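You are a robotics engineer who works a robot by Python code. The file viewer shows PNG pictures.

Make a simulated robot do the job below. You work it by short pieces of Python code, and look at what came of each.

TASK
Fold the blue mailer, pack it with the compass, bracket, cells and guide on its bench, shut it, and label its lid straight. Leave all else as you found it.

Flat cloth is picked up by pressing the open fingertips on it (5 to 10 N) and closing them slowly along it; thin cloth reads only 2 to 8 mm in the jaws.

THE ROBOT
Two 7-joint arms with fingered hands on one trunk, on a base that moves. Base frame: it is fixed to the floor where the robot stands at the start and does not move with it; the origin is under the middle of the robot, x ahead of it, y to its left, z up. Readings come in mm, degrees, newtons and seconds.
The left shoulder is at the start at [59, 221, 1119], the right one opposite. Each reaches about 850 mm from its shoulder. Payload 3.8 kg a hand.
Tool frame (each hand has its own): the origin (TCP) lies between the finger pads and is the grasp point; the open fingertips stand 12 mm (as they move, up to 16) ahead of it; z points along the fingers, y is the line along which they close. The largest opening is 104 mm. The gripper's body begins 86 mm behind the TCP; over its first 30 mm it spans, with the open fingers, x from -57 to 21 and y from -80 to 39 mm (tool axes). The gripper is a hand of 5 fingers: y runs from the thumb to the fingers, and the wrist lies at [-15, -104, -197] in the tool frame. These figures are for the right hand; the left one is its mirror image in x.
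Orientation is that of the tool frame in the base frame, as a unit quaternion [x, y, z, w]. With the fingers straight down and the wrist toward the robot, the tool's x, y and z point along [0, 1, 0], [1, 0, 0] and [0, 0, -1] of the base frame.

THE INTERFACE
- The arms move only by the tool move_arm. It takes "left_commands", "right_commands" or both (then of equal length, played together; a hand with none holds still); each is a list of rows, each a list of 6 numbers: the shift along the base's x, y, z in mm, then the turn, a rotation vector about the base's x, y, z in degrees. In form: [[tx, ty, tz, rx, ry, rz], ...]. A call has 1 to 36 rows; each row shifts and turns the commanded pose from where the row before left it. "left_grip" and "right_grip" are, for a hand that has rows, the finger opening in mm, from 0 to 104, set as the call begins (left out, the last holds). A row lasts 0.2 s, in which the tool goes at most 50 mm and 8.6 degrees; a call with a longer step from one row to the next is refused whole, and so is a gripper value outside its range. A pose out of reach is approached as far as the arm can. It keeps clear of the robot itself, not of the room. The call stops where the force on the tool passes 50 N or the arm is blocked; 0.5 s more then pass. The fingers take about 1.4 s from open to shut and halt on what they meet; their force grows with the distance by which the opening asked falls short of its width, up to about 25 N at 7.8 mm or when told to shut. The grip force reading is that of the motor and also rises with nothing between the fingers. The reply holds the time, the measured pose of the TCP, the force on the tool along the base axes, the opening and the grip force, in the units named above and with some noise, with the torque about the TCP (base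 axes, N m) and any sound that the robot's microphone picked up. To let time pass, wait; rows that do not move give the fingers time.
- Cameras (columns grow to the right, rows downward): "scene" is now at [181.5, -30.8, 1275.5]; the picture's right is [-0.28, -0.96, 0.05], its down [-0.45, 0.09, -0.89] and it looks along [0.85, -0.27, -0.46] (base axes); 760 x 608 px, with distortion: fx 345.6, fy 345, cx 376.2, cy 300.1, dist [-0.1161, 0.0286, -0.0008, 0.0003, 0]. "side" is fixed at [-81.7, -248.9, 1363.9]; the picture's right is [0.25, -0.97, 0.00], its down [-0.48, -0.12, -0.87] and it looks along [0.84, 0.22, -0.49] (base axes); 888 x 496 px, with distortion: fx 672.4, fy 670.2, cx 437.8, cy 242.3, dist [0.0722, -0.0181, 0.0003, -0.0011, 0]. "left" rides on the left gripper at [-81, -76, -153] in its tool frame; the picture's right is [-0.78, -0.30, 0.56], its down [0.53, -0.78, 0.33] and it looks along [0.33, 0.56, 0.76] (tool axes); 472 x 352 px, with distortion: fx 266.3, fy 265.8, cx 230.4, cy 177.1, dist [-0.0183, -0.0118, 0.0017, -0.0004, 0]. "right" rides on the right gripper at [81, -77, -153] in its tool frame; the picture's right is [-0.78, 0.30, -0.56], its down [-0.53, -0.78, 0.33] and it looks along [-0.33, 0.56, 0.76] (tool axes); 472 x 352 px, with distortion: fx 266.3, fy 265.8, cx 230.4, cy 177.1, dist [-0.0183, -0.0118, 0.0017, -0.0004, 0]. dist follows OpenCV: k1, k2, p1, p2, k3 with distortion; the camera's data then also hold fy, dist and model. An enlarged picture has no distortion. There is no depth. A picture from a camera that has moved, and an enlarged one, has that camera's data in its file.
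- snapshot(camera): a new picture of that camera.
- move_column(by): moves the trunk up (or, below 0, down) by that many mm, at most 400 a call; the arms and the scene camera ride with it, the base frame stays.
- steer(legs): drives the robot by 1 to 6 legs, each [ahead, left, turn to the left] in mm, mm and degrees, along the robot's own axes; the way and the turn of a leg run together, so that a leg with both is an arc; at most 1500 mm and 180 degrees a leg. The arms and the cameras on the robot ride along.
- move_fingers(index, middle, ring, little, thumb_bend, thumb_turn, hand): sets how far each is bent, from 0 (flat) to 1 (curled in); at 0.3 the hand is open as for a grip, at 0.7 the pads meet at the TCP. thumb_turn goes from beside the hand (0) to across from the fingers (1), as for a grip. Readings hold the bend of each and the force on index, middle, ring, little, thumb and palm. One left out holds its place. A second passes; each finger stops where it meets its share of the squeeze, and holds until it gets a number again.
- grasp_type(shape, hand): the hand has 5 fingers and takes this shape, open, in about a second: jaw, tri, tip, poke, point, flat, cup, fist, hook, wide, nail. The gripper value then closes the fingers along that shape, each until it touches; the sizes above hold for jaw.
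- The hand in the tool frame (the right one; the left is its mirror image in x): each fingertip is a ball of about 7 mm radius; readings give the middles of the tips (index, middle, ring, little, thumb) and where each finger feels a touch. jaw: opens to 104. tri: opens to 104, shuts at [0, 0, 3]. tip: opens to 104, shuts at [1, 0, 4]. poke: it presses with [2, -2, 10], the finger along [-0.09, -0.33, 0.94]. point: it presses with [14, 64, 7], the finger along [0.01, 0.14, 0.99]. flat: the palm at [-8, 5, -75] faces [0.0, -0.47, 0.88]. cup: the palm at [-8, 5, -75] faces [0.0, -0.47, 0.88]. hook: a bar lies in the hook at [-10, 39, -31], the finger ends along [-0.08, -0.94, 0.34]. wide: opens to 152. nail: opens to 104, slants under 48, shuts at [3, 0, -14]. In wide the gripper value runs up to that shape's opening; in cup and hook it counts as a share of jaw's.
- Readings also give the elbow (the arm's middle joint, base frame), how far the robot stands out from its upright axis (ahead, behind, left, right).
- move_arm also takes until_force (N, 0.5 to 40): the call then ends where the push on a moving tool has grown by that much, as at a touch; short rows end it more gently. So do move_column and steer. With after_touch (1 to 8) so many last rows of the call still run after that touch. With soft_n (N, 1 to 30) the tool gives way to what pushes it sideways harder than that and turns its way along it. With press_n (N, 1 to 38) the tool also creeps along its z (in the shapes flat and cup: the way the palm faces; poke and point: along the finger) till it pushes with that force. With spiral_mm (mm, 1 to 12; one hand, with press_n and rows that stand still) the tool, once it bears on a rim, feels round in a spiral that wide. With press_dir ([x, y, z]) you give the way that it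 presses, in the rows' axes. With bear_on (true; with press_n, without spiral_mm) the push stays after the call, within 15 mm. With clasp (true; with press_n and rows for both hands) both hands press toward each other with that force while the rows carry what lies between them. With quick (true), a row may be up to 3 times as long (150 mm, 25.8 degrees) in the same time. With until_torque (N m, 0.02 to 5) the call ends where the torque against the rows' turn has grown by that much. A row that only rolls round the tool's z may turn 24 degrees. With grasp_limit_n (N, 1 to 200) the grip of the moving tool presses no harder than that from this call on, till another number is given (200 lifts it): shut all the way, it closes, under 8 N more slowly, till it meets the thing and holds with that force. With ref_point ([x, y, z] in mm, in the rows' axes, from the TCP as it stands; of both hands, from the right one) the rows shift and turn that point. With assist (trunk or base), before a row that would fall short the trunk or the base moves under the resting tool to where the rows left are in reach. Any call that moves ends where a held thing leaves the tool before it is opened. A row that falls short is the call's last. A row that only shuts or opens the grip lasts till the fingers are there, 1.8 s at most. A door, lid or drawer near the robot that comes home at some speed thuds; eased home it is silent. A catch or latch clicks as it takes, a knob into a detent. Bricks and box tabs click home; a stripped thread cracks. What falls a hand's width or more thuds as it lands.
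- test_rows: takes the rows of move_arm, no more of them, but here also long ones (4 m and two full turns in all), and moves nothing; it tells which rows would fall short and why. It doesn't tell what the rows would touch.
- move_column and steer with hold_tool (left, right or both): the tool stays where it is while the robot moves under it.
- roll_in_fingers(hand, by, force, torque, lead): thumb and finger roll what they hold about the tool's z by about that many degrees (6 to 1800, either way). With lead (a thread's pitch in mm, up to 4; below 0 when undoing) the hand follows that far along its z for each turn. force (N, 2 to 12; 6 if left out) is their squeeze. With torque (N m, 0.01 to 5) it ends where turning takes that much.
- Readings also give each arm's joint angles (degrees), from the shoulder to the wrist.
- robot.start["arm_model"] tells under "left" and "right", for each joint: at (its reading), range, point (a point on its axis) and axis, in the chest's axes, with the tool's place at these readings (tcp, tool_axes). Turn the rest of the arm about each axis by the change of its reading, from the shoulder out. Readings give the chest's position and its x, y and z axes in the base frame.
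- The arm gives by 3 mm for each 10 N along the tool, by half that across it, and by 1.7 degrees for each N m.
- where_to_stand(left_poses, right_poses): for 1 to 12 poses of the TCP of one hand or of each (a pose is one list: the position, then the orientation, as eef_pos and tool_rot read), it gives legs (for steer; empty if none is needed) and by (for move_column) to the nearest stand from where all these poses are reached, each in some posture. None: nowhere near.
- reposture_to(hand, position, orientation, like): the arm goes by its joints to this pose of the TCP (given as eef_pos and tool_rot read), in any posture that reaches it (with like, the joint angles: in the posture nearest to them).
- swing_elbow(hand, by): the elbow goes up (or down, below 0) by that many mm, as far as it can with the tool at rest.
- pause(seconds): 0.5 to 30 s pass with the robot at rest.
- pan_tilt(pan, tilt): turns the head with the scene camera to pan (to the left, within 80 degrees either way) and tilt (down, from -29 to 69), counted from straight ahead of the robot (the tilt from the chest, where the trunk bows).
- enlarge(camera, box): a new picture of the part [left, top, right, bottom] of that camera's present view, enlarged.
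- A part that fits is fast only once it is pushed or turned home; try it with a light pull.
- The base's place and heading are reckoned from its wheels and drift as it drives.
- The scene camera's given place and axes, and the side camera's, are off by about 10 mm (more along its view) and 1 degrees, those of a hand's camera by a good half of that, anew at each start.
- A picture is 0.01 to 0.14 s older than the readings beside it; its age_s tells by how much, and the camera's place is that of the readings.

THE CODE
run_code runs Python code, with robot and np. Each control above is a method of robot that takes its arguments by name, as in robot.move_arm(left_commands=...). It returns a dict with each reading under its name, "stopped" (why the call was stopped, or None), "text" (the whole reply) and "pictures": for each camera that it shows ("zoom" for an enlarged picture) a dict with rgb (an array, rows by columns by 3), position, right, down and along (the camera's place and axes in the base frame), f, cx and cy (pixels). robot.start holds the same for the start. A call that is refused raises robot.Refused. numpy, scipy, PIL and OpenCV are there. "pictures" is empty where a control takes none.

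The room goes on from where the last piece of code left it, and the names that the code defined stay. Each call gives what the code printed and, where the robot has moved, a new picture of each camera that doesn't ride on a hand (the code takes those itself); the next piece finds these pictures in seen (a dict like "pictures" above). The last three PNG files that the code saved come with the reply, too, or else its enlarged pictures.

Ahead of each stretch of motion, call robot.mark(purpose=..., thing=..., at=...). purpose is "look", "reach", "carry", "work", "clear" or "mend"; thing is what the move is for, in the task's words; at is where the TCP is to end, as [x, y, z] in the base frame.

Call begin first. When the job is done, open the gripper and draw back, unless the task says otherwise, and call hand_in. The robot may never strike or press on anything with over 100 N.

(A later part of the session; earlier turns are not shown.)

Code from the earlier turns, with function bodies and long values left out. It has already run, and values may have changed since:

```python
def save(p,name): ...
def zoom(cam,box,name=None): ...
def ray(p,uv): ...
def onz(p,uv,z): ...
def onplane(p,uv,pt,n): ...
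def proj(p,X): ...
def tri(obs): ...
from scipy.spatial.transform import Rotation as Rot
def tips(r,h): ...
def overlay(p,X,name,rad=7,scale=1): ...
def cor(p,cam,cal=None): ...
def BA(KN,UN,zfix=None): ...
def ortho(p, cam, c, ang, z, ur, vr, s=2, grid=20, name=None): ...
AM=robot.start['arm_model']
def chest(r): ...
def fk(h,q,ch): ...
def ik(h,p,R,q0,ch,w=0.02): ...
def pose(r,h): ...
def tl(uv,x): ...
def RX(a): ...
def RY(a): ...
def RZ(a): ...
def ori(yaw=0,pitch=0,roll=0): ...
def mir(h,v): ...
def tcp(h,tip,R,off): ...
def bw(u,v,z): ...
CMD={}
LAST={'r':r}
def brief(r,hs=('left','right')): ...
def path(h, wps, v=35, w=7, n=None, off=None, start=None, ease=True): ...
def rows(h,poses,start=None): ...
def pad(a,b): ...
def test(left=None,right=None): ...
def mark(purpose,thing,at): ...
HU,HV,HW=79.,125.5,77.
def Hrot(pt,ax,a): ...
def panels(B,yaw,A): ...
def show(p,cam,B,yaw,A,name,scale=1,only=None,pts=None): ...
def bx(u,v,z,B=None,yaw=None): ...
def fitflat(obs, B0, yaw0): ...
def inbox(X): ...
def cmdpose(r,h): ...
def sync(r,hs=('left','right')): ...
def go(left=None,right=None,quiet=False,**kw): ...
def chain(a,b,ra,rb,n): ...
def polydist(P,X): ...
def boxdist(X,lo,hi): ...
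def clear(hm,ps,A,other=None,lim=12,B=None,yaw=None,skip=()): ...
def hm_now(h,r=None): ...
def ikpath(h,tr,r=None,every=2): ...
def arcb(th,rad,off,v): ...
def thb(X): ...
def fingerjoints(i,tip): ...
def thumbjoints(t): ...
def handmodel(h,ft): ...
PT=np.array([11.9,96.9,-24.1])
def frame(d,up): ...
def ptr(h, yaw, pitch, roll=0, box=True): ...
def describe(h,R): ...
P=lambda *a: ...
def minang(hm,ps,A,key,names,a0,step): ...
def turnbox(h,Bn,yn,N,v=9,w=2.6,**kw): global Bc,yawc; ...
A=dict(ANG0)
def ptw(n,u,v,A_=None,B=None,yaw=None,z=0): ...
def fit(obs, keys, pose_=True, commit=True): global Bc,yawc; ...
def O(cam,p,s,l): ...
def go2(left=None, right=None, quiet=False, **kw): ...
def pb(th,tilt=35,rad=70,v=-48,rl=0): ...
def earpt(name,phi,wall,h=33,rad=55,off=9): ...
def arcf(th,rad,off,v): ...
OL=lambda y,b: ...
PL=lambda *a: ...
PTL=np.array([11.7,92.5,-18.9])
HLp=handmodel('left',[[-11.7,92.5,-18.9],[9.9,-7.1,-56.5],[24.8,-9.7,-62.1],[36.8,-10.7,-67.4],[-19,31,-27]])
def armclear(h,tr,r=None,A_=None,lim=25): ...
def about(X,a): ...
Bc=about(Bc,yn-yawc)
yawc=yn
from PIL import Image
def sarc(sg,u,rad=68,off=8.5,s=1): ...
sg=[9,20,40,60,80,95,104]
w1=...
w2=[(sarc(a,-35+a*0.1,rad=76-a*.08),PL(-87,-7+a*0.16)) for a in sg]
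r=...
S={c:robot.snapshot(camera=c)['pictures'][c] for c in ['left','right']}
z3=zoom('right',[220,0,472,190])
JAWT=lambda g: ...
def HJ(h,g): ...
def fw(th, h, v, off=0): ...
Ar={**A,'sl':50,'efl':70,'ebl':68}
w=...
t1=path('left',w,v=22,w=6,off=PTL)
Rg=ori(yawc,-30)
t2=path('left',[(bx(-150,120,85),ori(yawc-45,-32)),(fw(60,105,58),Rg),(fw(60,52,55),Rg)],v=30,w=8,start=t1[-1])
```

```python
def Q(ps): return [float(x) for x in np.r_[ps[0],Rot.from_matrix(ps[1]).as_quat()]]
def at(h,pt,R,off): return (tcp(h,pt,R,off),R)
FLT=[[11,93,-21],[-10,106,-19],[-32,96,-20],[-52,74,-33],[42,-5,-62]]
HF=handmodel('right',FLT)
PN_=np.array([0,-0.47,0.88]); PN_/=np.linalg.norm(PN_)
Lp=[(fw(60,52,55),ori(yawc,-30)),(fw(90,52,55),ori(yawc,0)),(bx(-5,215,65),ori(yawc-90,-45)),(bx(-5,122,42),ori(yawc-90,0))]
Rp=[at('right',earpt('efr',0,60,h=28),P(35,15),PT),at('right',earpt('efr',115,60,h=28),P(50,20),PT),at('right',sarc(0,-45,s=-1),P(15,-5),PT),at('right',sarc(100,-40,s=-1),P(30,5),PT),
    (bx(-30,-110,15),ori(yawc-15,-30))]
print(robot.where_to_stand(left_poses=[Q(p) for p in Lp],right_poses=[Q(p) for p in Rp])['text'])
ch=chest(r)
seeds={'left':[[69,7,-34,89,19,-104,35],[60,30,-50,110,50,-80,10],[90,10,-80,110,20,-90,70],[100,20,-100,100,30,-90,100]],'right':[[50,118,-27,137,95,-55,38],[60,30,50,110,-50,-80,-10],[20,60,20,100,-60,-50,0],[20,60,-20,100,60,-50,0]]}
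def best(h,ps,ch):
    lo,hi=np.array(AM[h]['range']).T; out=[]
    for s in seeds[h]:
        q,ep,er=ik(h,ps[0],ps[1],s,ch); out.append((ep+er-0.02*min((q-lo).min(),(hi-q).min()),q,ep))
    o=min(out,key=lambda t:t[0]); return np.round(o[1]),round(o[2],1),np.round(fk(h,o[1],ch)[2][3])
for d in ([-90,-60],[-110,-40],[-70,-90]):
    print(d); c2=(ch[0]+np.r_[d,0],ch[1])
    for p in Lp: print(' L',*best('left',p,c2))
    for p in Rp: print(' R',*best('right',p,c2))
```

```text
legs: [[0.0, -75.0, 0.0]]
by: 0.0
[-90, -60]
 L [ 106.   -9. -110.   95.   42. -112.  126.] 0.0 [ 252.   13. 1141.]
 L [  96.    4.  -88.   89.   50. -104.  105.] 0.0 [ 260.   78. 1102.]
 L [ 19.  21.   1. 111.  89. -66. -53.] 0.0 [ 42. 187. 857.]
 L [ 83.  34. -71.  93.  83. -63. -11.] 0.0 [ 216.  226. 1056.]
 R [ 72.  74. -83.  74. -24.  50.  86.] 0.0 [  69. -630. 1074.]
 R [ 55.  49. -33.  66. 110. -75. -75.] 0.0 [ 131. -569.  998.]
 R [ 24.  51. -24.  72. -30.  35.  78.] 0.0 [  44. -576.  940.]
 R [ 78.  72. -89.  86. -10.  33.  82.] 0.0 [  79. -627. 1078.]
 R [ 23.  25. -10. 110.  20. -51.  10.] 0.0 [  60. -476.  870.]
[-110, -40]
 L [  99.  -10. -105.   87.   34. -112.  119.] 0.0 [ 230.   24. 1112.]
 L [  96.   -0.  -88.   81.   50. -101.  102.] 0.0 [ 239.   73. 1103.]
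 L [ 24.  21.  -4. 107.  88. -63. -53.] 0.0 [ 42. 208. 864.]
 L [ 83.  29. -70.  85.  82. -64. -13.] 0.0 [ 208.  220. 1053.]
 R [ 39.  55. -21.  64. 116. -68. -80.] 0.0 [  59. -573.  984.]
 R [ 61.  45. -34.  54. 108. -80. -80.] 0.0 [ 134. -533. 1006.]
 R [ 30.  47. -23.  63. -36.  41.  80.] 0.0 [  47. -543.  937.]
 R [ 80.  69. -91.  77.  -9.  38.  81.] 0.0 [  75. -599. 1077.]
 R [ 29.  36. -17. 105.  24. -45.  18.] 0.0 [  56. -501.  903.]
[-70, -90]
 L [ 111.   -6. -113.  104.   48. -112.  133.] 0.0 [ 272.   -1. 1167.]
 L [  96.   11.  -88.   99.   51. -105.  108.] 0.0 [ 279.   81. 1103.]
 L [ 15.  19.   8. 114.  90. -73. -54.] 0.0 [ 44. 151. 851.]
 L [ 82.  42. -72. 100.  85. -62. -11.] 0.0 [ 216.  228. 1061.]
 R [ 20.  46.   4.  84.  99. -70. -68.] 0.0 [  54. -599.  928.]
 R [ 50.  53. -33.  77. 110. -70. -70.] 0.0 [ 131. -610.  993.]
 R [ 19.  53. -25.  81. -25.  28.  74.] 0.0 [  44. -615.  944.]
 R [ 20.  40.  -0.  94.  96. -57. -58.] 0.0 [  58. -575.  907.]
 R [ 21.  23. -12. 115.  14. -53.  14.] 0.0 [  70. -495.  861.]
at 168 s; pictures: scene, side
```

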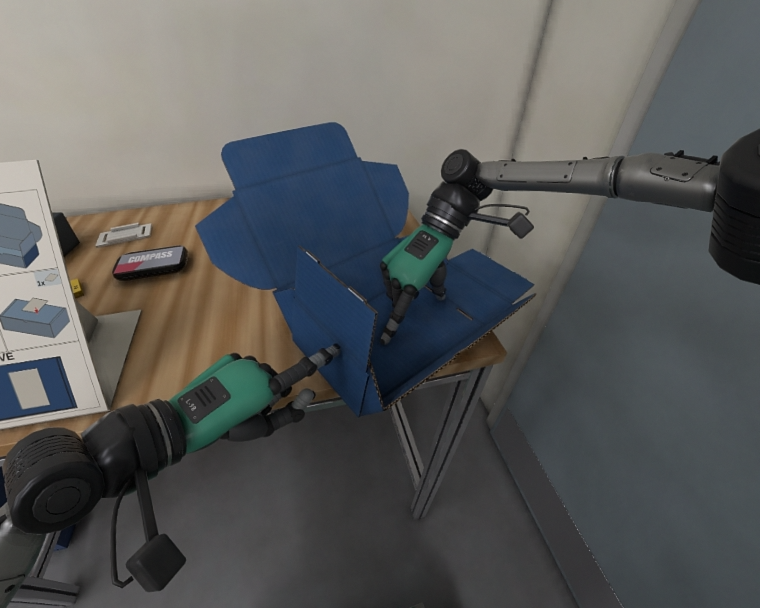

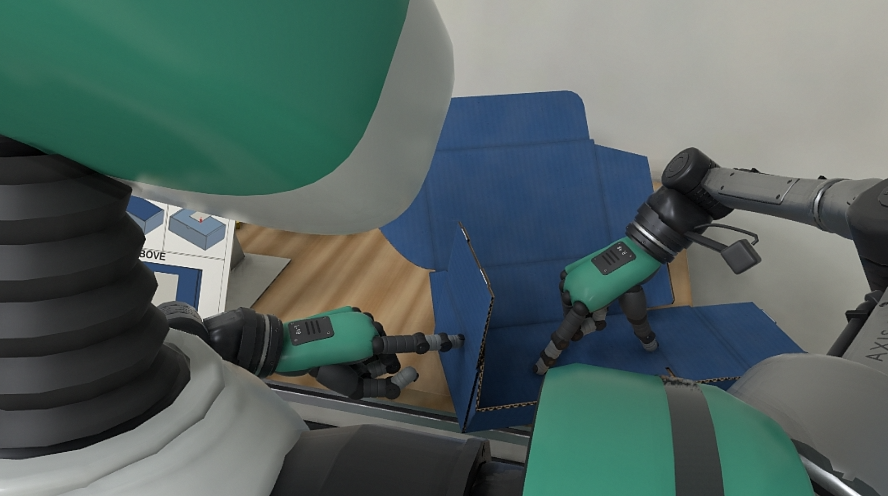

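```python
def Rpin(th,rl=30): return ori(yawc,-(90-th),-rl)
print(inbox(fw(60,50,40)+Rpin(60)@np.array([15,-104,-197])))
for d in ([-70,-50],[-80,-30],[0,0]):
    c2=(ch[0]+np.r_[d,0],ch[1]); print(d)
    for rl in(0,20,35):
        print(rl,*best('left',(fw(60,50,40),Rpin(60,rl)),c2),'|',*best('left',(fw(60,100,65),Rpin(60,rl)),c2),'|',*best('left',(fw(90,50,40),Rpin(90,rl)),c2))
for rl in(0,20,35):
    print(rl,clear(HJ('left',45),(fw(60,50,40),Rpin(60,rl)),Ar,lim=25),'|',clear(HJ('left',3),(fw(90,50,40),Rpin(90,rl)),{**Ar,'front':90,'efl':88},lim=25))
```

```text
[-275.6  151.5  131.1]
[-70, -50]
0 [ 106.  -14. -111.   91.   45. -112.  128.] 0.0 [ 264.   -3. 1145.] | [ 120.  -14. -110.  100.   59. -112.  134.] 0.0 [ 251.   -2. 1207.] | [  95.    0.  -88.   87.   50. -105.  107.] 0.0 [ 279.   66. 1099.]
20 [  50.    0.  -74.  107.  -31. -104.   89.] 0.0 [181.  68. 903.] | [  49.   -1.  -73.  116.  -33. -112.   83.] 0.0 [181.  63. 903.] | [ 91.  12. -87. 104.  41. -94. 121.] 0.0 [ 276.  129. 1079.]
35 [ 41.   9. -71. 115. -36. -88.  96.] 0.0 [150. 110. 878.] | [ 43.   8. -72. 124. -36. -97.  91.] 0.0 [156. 109. 882.] | [ 86.  20. -88. 114.  29. -85. 131.] 0.0 [ 264.  169. 1056.]
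[-80, -30]
0 [ 103.  -16. -108.   85.   41. -112.  123.] 0.0 [ 250.    5. 1127.] | [ 117.  -16. -109.   94.   56. -112.  131.] 0.0 [ 240.    5. 1194.] | [  95.   -4.  -87.   81.   49. -104.  105.] 0.0 [ 266.   64. 1099.]
20 [  51.   -3.  -74.  102.  -31. -103.   90.] 0.0 [176.  70. 910.] | [  54.   -3.  -75.  111.  -30. -112.   86.] 0.0 [184.  70. 919.] | [ 91.   8. -87.  99.  40. -93. 120.] 0.0 [ 268.  128. 1079.]
35 [ 44.   5. -72. 110. -36. -88.  97.] 0.0 [150. 112. 884.] | [ 45.   5. -73. 119. -35. -96.  92.] 0.0 [155. 112. 888.] | [ 86.  16. -88. 109.  29. -84. 130.] 0.0 [ 258.  169. 1055.]
[0, 0]
0 [  35.  -20.  -74.   94.  -55. -112.   70.] 8.8 [178.  18. 886.] | [ 122.  -20. -105.  102.   66. -112.  140.] 11.1 [ 305.   18. 1217.] | [  93.   -9.  -87.   89.   51. -112.  115.] 0.0 [ 340.   69. 1093.]
20 [  46.  -10.  -81.  104.  -39. -112.   90.] 0.0 [227.  66. 895.] | [  34.  -14.  -77.  112.  -53. -112.   75.] 0.0 [179.  46. 874.] | [  88.    2.  -87.  106.   39. -104.  128.] 0.0 [ 345.  125. 1066.]
35 [  44.   -0.  -83.  113.  -40. -100.  101.] 0.0 [226. 115. 883.] | [  46.   -2.  -85.  121.  -40. -109.   96.] 0.0 [234. 106. 891.] | [ 83.   9. -89. 116.  25. -96. 137.] 0.0 [ 339.  163. 1040.]
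0 front:littleM19 | front:middleD-0
20 front:littleP18 efl:littleP23 | front:middleD-0 efl:littleP16
35 front:palm10 efl:littleP6 | front:middleD-0 efl:littleP-0
at 168 s; pictures: none, as the robot has not moved
```

```python
w=[(sarc(85,-26),PL(-87,8)),(sarc(65,-26),PL(-88,5)),(sarc(45,-26),PL(-90,2)),(bx(-22,245,62),PL(-92,6)),(bx(-18,268,115),PL(-92,12)),(bx(-20,225,200),PL(-90,20)),(bx(-10,130,225),PL(-85,25))]
t1=path('left',w,v=30,w=6,off=PTL)
for i,ps in enumerate(t1): print(i,np.round(inbox(ps[0]+ps[1]@mir('left',PTL))),clear(HLp,ps,Ar,hm_now('right'),lim=14))
print(inbox(t1[-1][0]),clear(HJ('left',104),t1[-1],Ar,hm_now('right'),lim=30))
Rg=Rpin(60,27)
t2=path('left',[(bx(-75,110,150),ori(yawc-35,-22,-18)),(fw(60,50,42)-Rg[:,2]*58,Rg),(fw(60,50,42),Rg)],v=30,w=8,start=t1[-1])
for i,ps in enumerate(t2): print(i,np.round(inbox(ps[0])),clear(HJ('left',max(48,104-15*i)),ps,Ar,hm_now('right'),lim=20))
t3=path('left',[(fw(a,50,42),Rpin(a,27)) for a in(70,80,90)],v=10,w=5,start=t2[-1])
test(left=t1+t2+t3); ikpath('left',t1+t2+t3,every=3)
```

```text
0 [-27. 131.  68.] efl:indexM3 sl:thumbD9 il:indexP-10
1 [-26. 155.  60.] efl:indexD1 sl:indexM0 il:indexM-10
2 [-26. 176.  41.] sl:indexD3 il:indexD10
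3 [-25. 205.  44.] 
4 [-23. 233.  54.] 
5 [-21. 254.  73.] 
6 [-18. 266. 100.] 
7 [-18. 267. 129.] 
8 [-19. 257. 156.] 
9 [-20. 243. 182.] 
10 [-20. 222. 202.] 
11 [-18. 196. 214.] 
12 [-15. 167. 222.] 
13 [-12. 143. 225.] 
14 [-10. 130. 225.] 
[-11.7 216.3 185. ] 
0 [-16. 207. 184.] 
1 [-25. 190. 182.] 
2 [-36. 170. 177.] 
3 [-47. 152. 171.] 
4 [-58. 135. 164.] 
5 [-69. 119. 155.] 
6 [-80. 104. 146.] 
7 [-91.  95. 136.] 
8 [-103.   87.  126.] 
9 [-116.   80.  113.] 
10 [-128.   71.   92.] 
11 [-125.   58.   68.] front:littleD17 efl:littleM16
12 [-112.   47.   51.] front:littleM17 efl:littleP15
13 [-104.   42.   42.] front:littleP18 efl:littleP14
Traceback (most recent call last):
  File "code87", line 10, in <module>
    test(left=t1+t2+t3); ikpath('left',t1+t2+t3,every=3)
    ~~~~^^^^^^^^^^^^^^^
  File "code16", line 43, in test
    print(len(left or right),'rows:',robot.test_rows(**kw)['text'])
                                     ~~~~~~~~~~~~~~~^^^^^^
Refused: the rows must be a list of 1 to 36 entries
at 168 s; pictures: none, as the robot has not moved
```

```python
T=t1+t2+t3; test(left=T[1::2]+[T[-1]]); ikpath('left',T,every=3)
```

```text
19 rows: left hand would fall short: row 5, 13 (row 5: joint 4 at its end (1 is at the shoulder); short by 42.0 mm and 3.0 degrees; another posture of the arm reaches the last pose; with assist the robot looks for a place from which the rows are in reach)
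left fingertips at the last pose, as now bent (base frame): [[512.0, -184.0, 927.0], [408.0, -198.0, 954.0], [399.0, -185.0, 953.0], [391.0, -171.0, 949.0], [464.0, -214.0, 948.0]]
   0 [  4.  29. -18. 136.  51. -53. -22.] 0.0 elb [ 61. 278. 861.]
   3 [-12.  35.  -3. 132.  82. -46. -52.] 0.0 elb [ -4. 312. 889.]
   6 [-17.  44.  18. 141.  91. -58. -42.] 0.7 elb [ -9. 352. 926.]
   7 [ -9.  47.  19. 141.  93. -64. -34.] 5.2 elb [ 22. 363. 930.]
   8 [  2.  49.  16. 141.  92. -69. -25.] 7.7 elb [ 61. 371. 936.]
   9 [ 15.  51.   9. 141.  91. -74. -15.] 8.0 elb [104. 375. 947.]
   10 [ 30.  52.  -1. 141.  87. -77.  -5.] 5.9 elb [148. 373. 962.]
   11 [ 42.  49. -11. 141.  80. -80.   4.] 1.7 elb [186. 361. 971.]
   12 [ 51.  44. -20. 139.  74. -84.  10.] 0.0 elb [221. 339. 977.]
   15 [ 59.  36. -30. 135.  64. -87.  19.] 0.0 elb [260. 303. 981.]
   18 [ 57.  26. -41. 139.  37. -89.  46.] 0.0 elb [271. 254. 954.]
   21 [  57.   12.  -60.  136.    5. -102.   70.] 0.0 elb [280. 180. 934.]
   24 [  45.   -4.  -76.  125.  -35. -112.   78.] 0.0 elb [231.  95. 890.]
   27 [  39.   -6.  -80.  111.  -45. -105.   89.] 0.0 elb [203.  83. 874.]
   30 [  38.   -7.  -75.  110.  -40. -104.   89.] 0.0 elb [200.  82. 873.]
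   33 [  36.   -9.  -65.  112.  -29. -104.   86.] 0.0 elb [194.  71. 873.]
   36 [  35.  -12.  -56.  112.  -21. -106.   83.] 0.0 elb [191.  59. 874.]
at 168 s; pictures: scene, side
```

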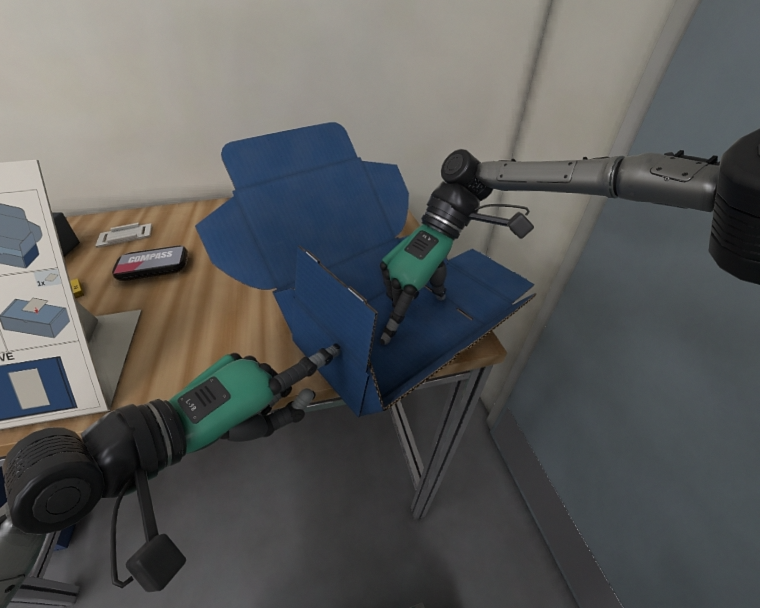

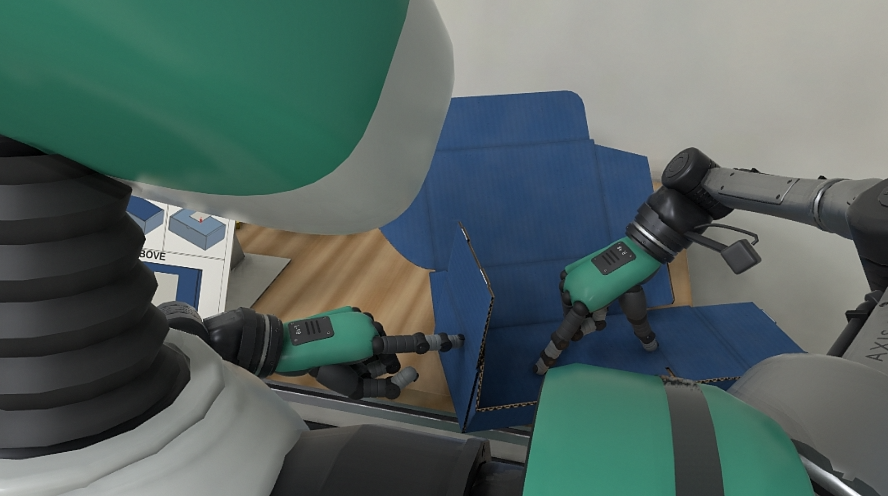

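```python
w=[(sarc(85,-24),PL(-87,8)),(sarc(65,-22),PL(-89,5)),(sarc(45,-18),PL(-92,2)),(bx(-5,245,62),PL(-95,4)),(bx(8,266,115),PL(-96,8)),(bx(8,225,195),PL(-92,16)),(bx(5,130,215),PL(-84,22))]
t1=path('left',w,v=30,w=6,off=PTL)
for i,ps in enumerate(t1): print(i,np.round(inbox(ps[0]+ps[1]@mir('left',PTL))),clear(HLp,ps,Ar,hm_now('right'),lim=25))
print(inbox(t1[-1][0]),clear(HJ('left',104),t1[-1],Ar,hm_now('right'),lim=30))
Rg=Rpin(60,32); Gp=fw(60,52,36)
t2=path('left',[(bx(-62,112,140),ori(yawc-38,-25,-22)),(Gp-Rg[:,2]*52,RZ(-8)@Rg),(Gp,Rg)],v=30,w=8,start=t1[-1])
for i,ps in enumerate(t2): print(i,np.round(inbox(ps[0])),clear(HJ('left',max(48,104-15*i)),ps,Ar,hm_now('right'),lim=20))
t3=path('left',[(fw(a,52,36),Rpin(a,32)) for a in(70,80,90)],v=14,w=8,start=t2[-1])
T=t1+t2+t3; print(len(T)); test(left=T[:36]); armclear('left',T,A_=Ar)
```

```text
0 [-26. 131.  68.] efl:indexM4 sl:thumbD8 il:indexP-10
1 [-23. 154.  61.] efl:indexD3 sl:indexM1 il:indexM-11
2 [-19. 175.  42.] efl:indexD19 sl:indexD1 il:indexD9 table:ringP15
3 [-14. 203.  44.] sl:indexD22 il:indexD22 table:ringP19
4 [ -9. 230.  53.] 
5 [ -2. 251.  70.] 
6 [  5. 263.  95.] 
7 [  8. 265. 124.] 
8 [  9. 257. 151.] 
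9 [  9. 243. 177.] 
10 [  8. 223. 196.] 
11 [  7. 196. 206.] 
12 [  6. 167. 212.] 
13 [  5. 143. 215.] 
14 [  5. 130. 215.] 
[  2.  214.  170.5] 
0 [ -3. 205. 170.] 
1 [-12. 188. 168.] il:thumbD18
2 [-23. 168. 164.] 
3 [-36. 148. 157.] 
4 [-49. 129. 148.] 
5 [-63. 110. 139.] 
6 [-82.  95. 127.] 
7 [-103.   82.  112.] front:thumbD19
8 [-121.   70.   93.] 
9 [-125.   55.   69.] front:indexD17 efl:littleM18
10 [-113.   42.   52.] front:littleP17 efl:littleP15
11 [-105.   36.   44.] front:palm16 efl:littleP14
33
33 rows: every row is in reach
left fingertips at the last pose, as now bent (base frame): [[514.0, -188.0, 928.0], [409.0, -200.0, 953.0], [400.0, -187.0, 950.0], [392.0, -174.0, 945.0], [465.0, -217.0, 950.0]]
arm []
at 168 s; pictures: scene, side
```

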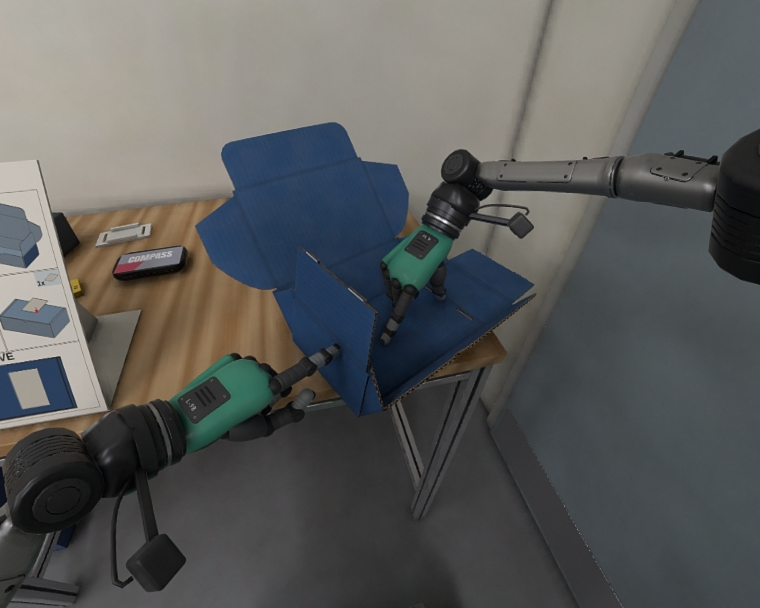

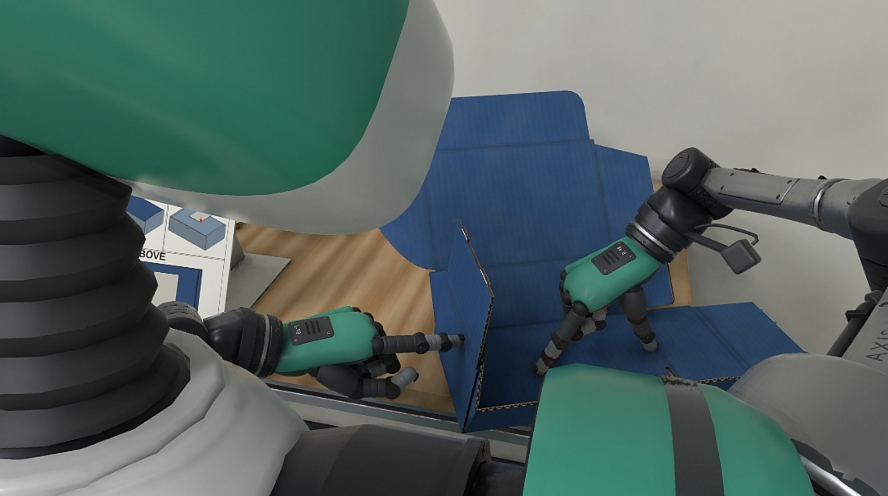

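```python
mark('reach','blue mailer',Gp); r=go2(left=t1)
r=robot.grasp_type(shape='jaw',hand='left'); LAST['r']=r; print(r['left_fingertips'],r['left_joint angles'])
zs=zoom('scene',[170,170,560,482],'a.png'); zd=zoom('side',[330,200,730,440],'b.png')
A.update(sl=48,efl=70,ebl=68)
show(zs,'scene',Bc,yawc,A,'a.png'); show(zd,'side',Bc,yawc,A,'b.png')
```

```text
left off by [ 3.9  0.4 -3.2]
t 171.4 stopped: None
  left [429.1, -36.0, 1030.6] F [0.5, 0.4, 0.0] M [-0.04, 0.01, -0.03] gap 45.1 gf 0.1 ff [0.1, 0.0, 0.0, 0.0, 0.0, 0.1] elb [ 241.  344. 1006.]
  right [540.1, -268.9, 866.2] F [0.0, -2.2, 13.5] M [0.32, 0.28, 0.06] gap 122.7 gf 6.6 ff [9.9, 0.1, 0.0, 0.0, 3.5, 0.0] elb [ 308. -451. 1165.]
  extra {'right_still pressing with': 13, 'right_touch': [[6.8, 67.1, 4.6], None, None, None, [0.9, -71.5, 2.9]], "left joints allow a turn about the tool's z of": [200.0, -140.0]}
[[-6.2, 60.5, 2.1], [11.3, 51.1, 3.6], [28.2, 49.3, 2.4], [42.3, 47.8, -14.8], [-2.5, -56.3, 2.9]] [60.8, 46.8, -35.0, 134.0, 68.4, -74.5, 16.7]
at 174 s; pictures: scene, side, a.png, b.png
```

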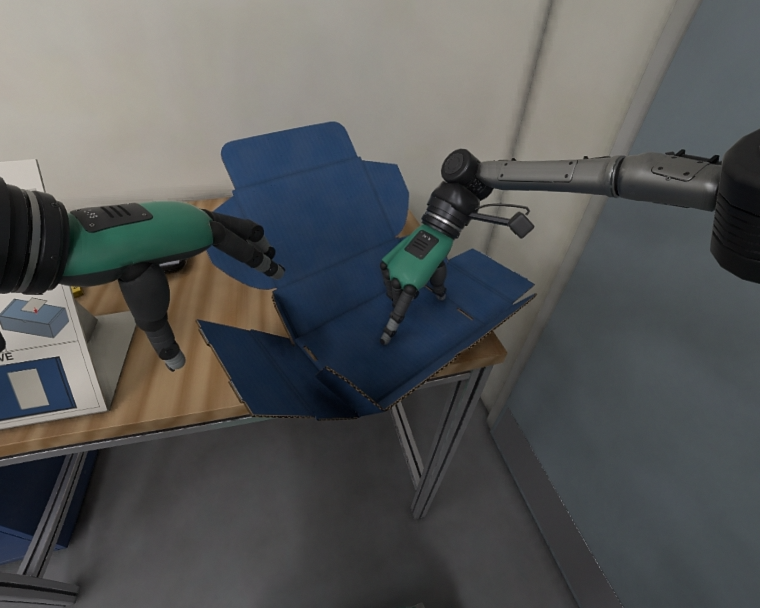

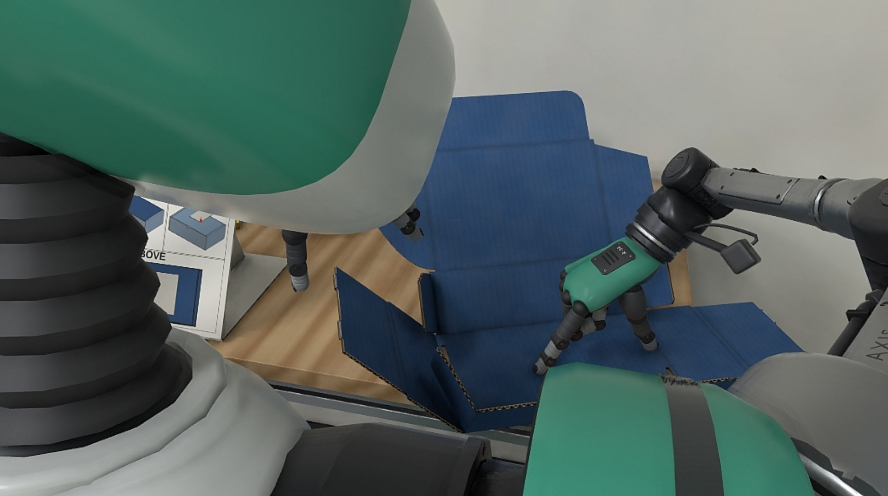

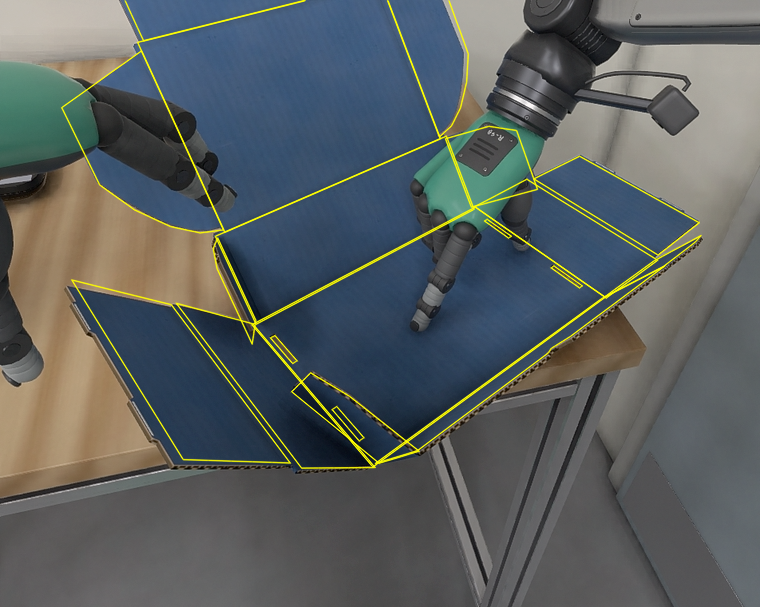

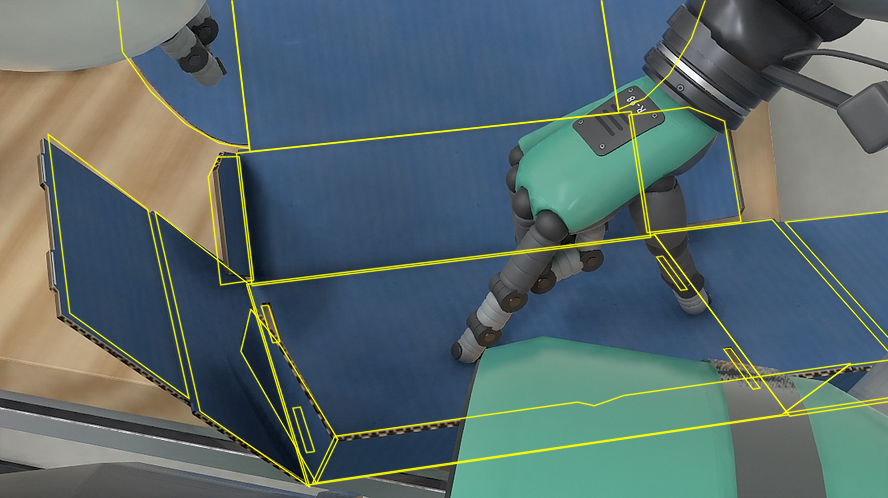

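```python
A.update(sl=46); sync(r,['left'])
t2=path('left',[(bx(-62,112,142),ori(yawc-38,-25,-22)),(Gp-Rg[:,2]*52,RZ(-8)@Rg),(Gp,Rg)],v=26,w=7)
test(left=t2)
mark('reach','blue mailer',Gp); r=go2(left=t2,left_grip=46)
print(inbox(tips(r,'left')),r['left_joint angles'])
S={c:robot.snapshot(camera=c)['pictures'][c] for c in ['left','right']}
show(S['left'],'left',Bc,yawc,A,'a.png',2); show(S['right'],'right',Bc,yawc,A,'b.png',2)
```

```text
14 rows: left hand would fall short: row 11 (row 11: the arm would meet the robot's body; short by 6.0 mm and 2.0 degrees; another posture of the arm reaches the last pose; with assist the robot looks for a place from which the rows are in reach)
left fingertips at the last pose, as now bent (base frame): [[451.0, -226.0, 936.0], [449.0, -212.0, 927.0], [446.0, -196.0, 924.0], [430.0, -178.0, 928.0], [357.0, -264.0, 876.0]]
left off by [-32.9  18.2  41.9]
t 179.0 stopped: None
  left [372.1, -224.9, 948.7] F [-0.3, 0.4, -0.3] M [0.0, -0.04, 0.02] gap 45.0 gf 0.1 ff [0.0, 0.0, 0.0, 0.0, 0.0, 0.0] elb [241. 136. 890.]
  right [540.6, -267.9, 865.9] F [-0.4, -2.2, 13.0] M [0.32, 0.26, 0.02] gap 122.8 gf 5.7 ff [9.9, 0.0, 0.0, 0.0, 3.7, 0.0] elb [ 308. -451. 1165.]
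  extra {'left hand out of reach, approached as far as the arm can': "row 11 (row 11: the arm would meet the robot's body; short by 5.0 mm and 1.0 degrees)", 'right_still pressing with': 13, 'right_touch': [[7.3, 67.1, 3.6], None, None, None, [0.8, -71.2, 2.9]], "left joints allow a turn about the tool's z of": [170.0, 0.0]}
[[-102.8   55.6  100.3]
 [ -95.1   68.9   93.1]
 [ -90.3   83.8   88.1]
 [ -85.   103.2   91.2]
 [-152.5   69.    67.8]] [47.6, 3.7, -82.7, 126.3, -33.5, -103.3, 91.7]
at 179 s; pictures: scene, side, a.png, b.png
```

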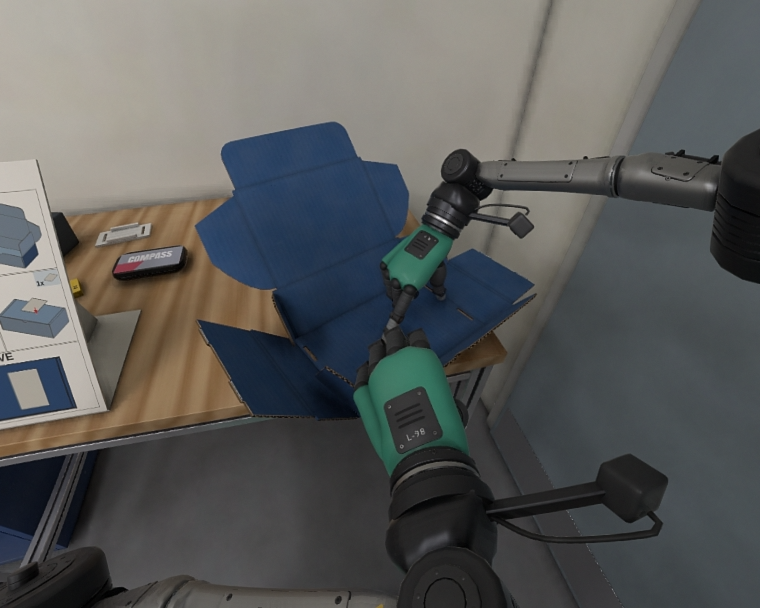

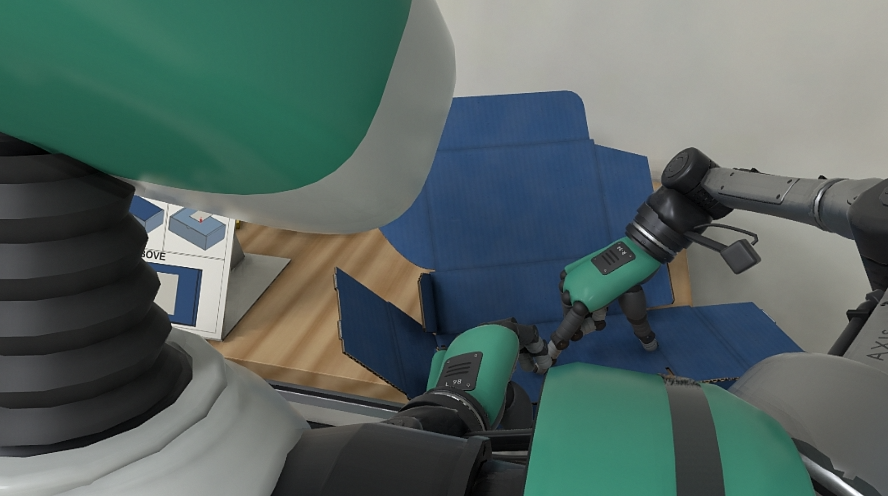

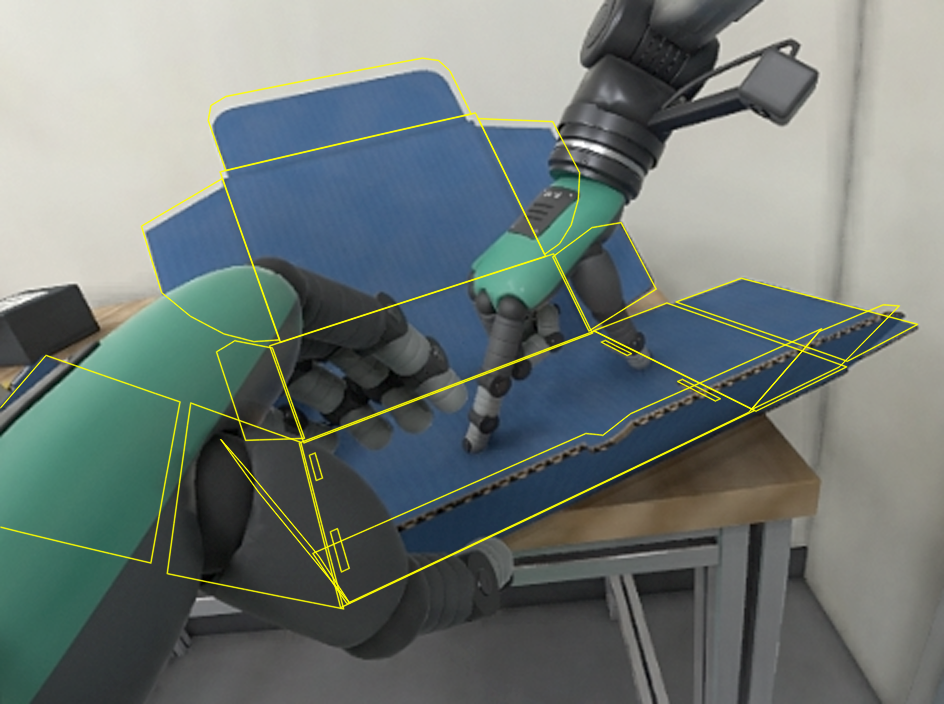

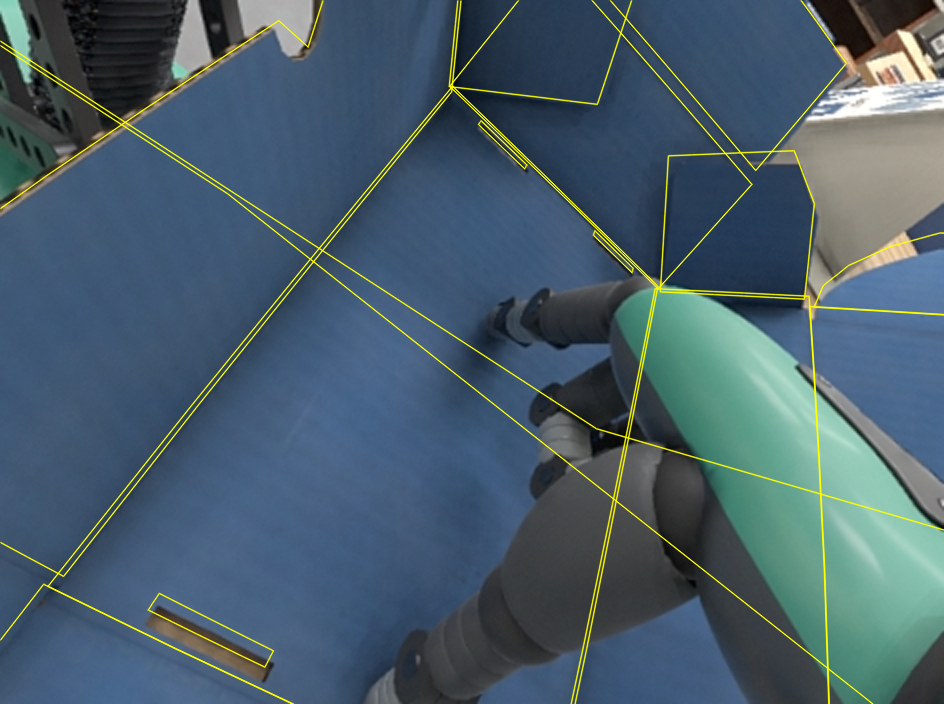

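```python
def ok(left=None,right=None,show_=True):
    if left and right: left,right=pad(left,right)
    kw={h+'_commands':rows(h,x) for h,x in(('left',left),('right',right)) if x}
    t=robot.test_rows(**kw)['text']; good=t.startswith('every row is in reach')
    if not good or show_: print(len(left or right),'rows:',t.split('\n')[0])
    return good
sync(r,['left'])
t2=path('left',[(Gp-Rg[:,2]*25,RZ(-3)@Rg),(Gp,Rg)],v=16,w=5)
t3=path('left',[(fw(a,52,36),Rpin(a,32)) for a in(70,80,90)],v=14,w=8,start=t2[-1])
if ok(left=t2+t3):
    r=go2(left=t2); print(inbox(tips(r,'left')),r['left_joint angles'])
    S={c:robot.snapshot(camera=c)['pictures'][c] for c in ['left','right']}
    show(S['left'],'left',Bc,yawc,A,'a.png',2); show(S['right'],'right',Bc,yawc,A,'b.png',2)
```

```text
11 rows: every row is in reach
left off by [0.4 2.7 1.8]
t 180.5 stopped: None
  left [405.4, -240.4, 908.6] F [-0.8, -0.7, 0.7] M [0.0, -0.01, 0.01] gap 45.0 gf 0.2 ff [0.0, 0.0, 0.0, 0.1, 0.0, 0.0] elb [241. 103. 892.]
  right [540.6, -268.0, 865.9] F [0.6, -1.9, 13.5] M [0.31, 0.19, 0.04] gap 122.8 gf 6.8 ff [9.5, 0.0, 0.0, 0.0, 3.7, 0.0] elb [ 308. -451. 1165.]
  extra {'right_still pressing with': 13, 'right_touch': [[7.8, 67.2, 4.3], None, None, None, [1.1, -70.9, 2.9]], "left joints allow a turn about the tool's z of": [170.0, -30.0]}
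[[ -77.7   31.2   59.9]
 [ -72.4   45.6   52.7]
 [ -69.4   61.3   48. ]
 [ -67.9   81.1   51. ]
 [-129.4   36.7   28. ]] [47.9, -1.8, -83.9, 111.7, -35.9, -104.8, 99.5]
at 181 s; pictures: scene, side, a.png, b.png
```

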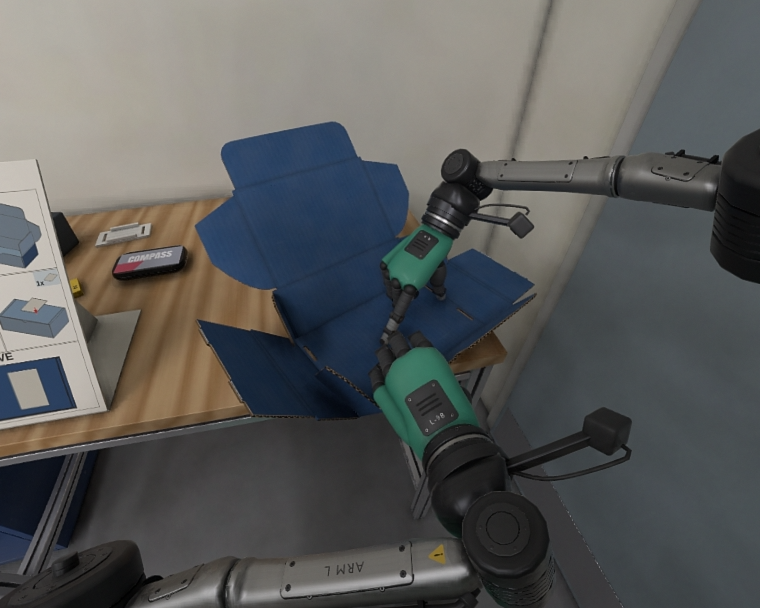

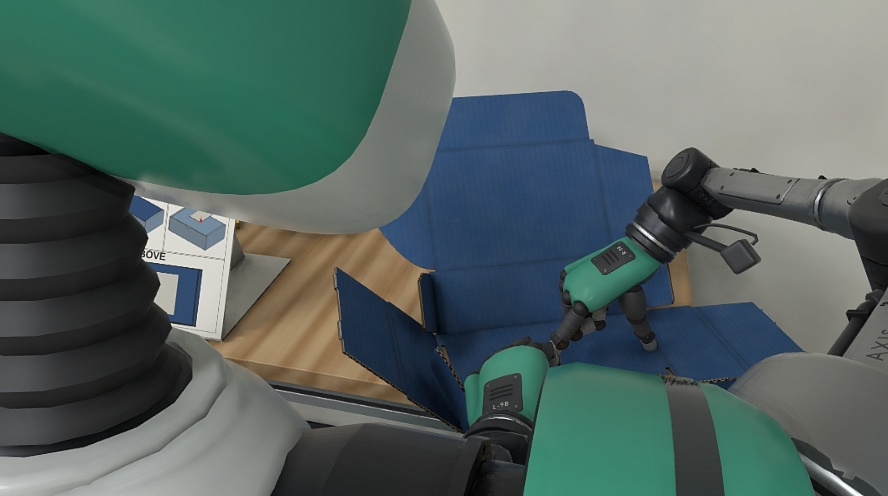

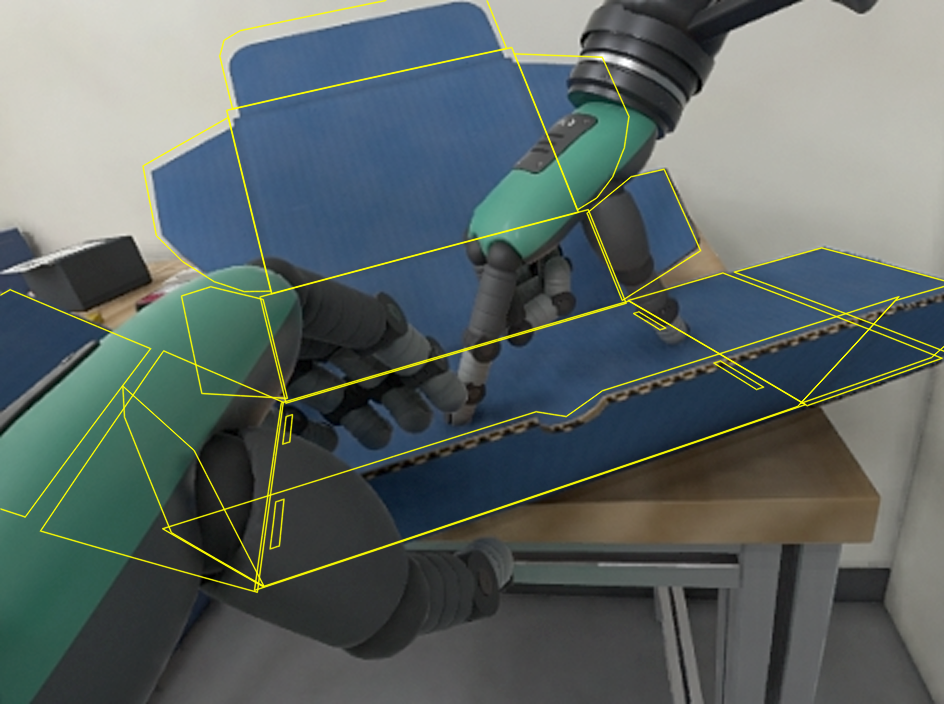

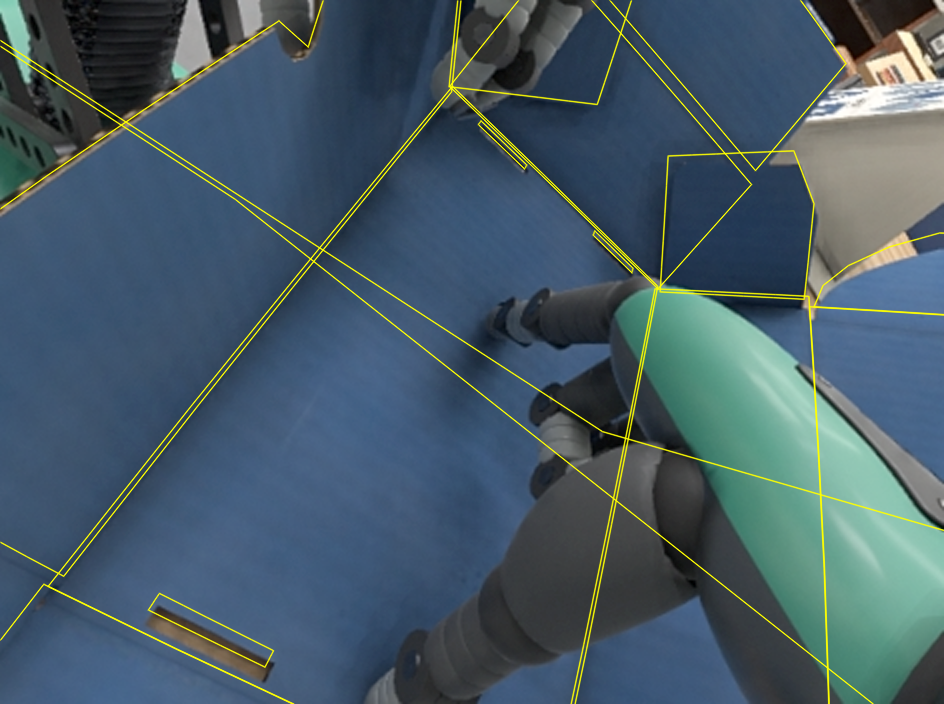

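```python
mark('reach','blue mailer',Gp)
r=go(left=[CMD['left']],left_grip=0,grasp_limit_n=16)
print(r['left_fingertips'],r['left_touch'],inbox(tips(r,'left')))
A.update(back=49,front=59)
print(describe('right',pose(r,'right')[1]),inbox(tips(r,'right')))
```

```text
t 182.7 stopped: None
  left [405.5, -240.4, 908.4] F [2.4, -0.9, 0.3] M [0.08, -0.07, -0.08] gap 0.0 gf 16.2 ff [7.5, 2.8, 2.5, 1.6, 12.7, 0.0] elb [241. 103. 892.]
  right [540.7, -268.0, 865.9] F [0.7, -0.8, 14.0] M [0.26, 0.26, 0.03] gap 122.8 gf 6.9 ff [9.9, 0.1, 0.0, 0.0, 4.2, 0.0] elb [ 308. -451. 1165.]
  extra {'left_mean force': [0.35, -0.07, 0.26], 'left_touch': [[-4.0, -3.0, 4.0], [10.7, -2.2, 3.7], [28.2, -1.6, 1.7], [42.9, -1.9, -11.3], [0.0, -4.7, 1.9]], 'right_mean force': [0.0, -1.71, 13.6], 'right_still pressing with': 13, 'right_touch': [[6.2, 67.2, 4.1], None, None, None, [0.8, -70.5, 3.1]], "left joints allow a turn about the tool's z of": [170.0, -30.0]}
[[-6.0, 1.3, 4.3], [10.9, 2.6, 3.9], [28.5, 2.5, 1.0], [43.1, 3.2, -11.6], [0.5, -11.0, 2.9]] [[-4.0, -3.0, 4.0], [10.7, -2.2, 3.7], [28.2, -1.6, 1.7], [42.9, -1.9, -11.3], [0.0, -4.7, 1.9]] [[-102.    30.9   45.3]
 [ -96.5   45.4   38.6]
 [ -93.1   61.9   32.7]
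 [ -93.8   81.    35.7]
 [-111.5   37.3   37.3]]
[100.  38.   3.] [[  -4.4   22.1    4.1]
 [  16.9  -51.5   59.1]
 [  31.5  -54.    64.5]
 [  43.9  -53.4   70.2]
 [  10.2 -116.2    4.4]]
at 183 s; pictures: scene, side
```

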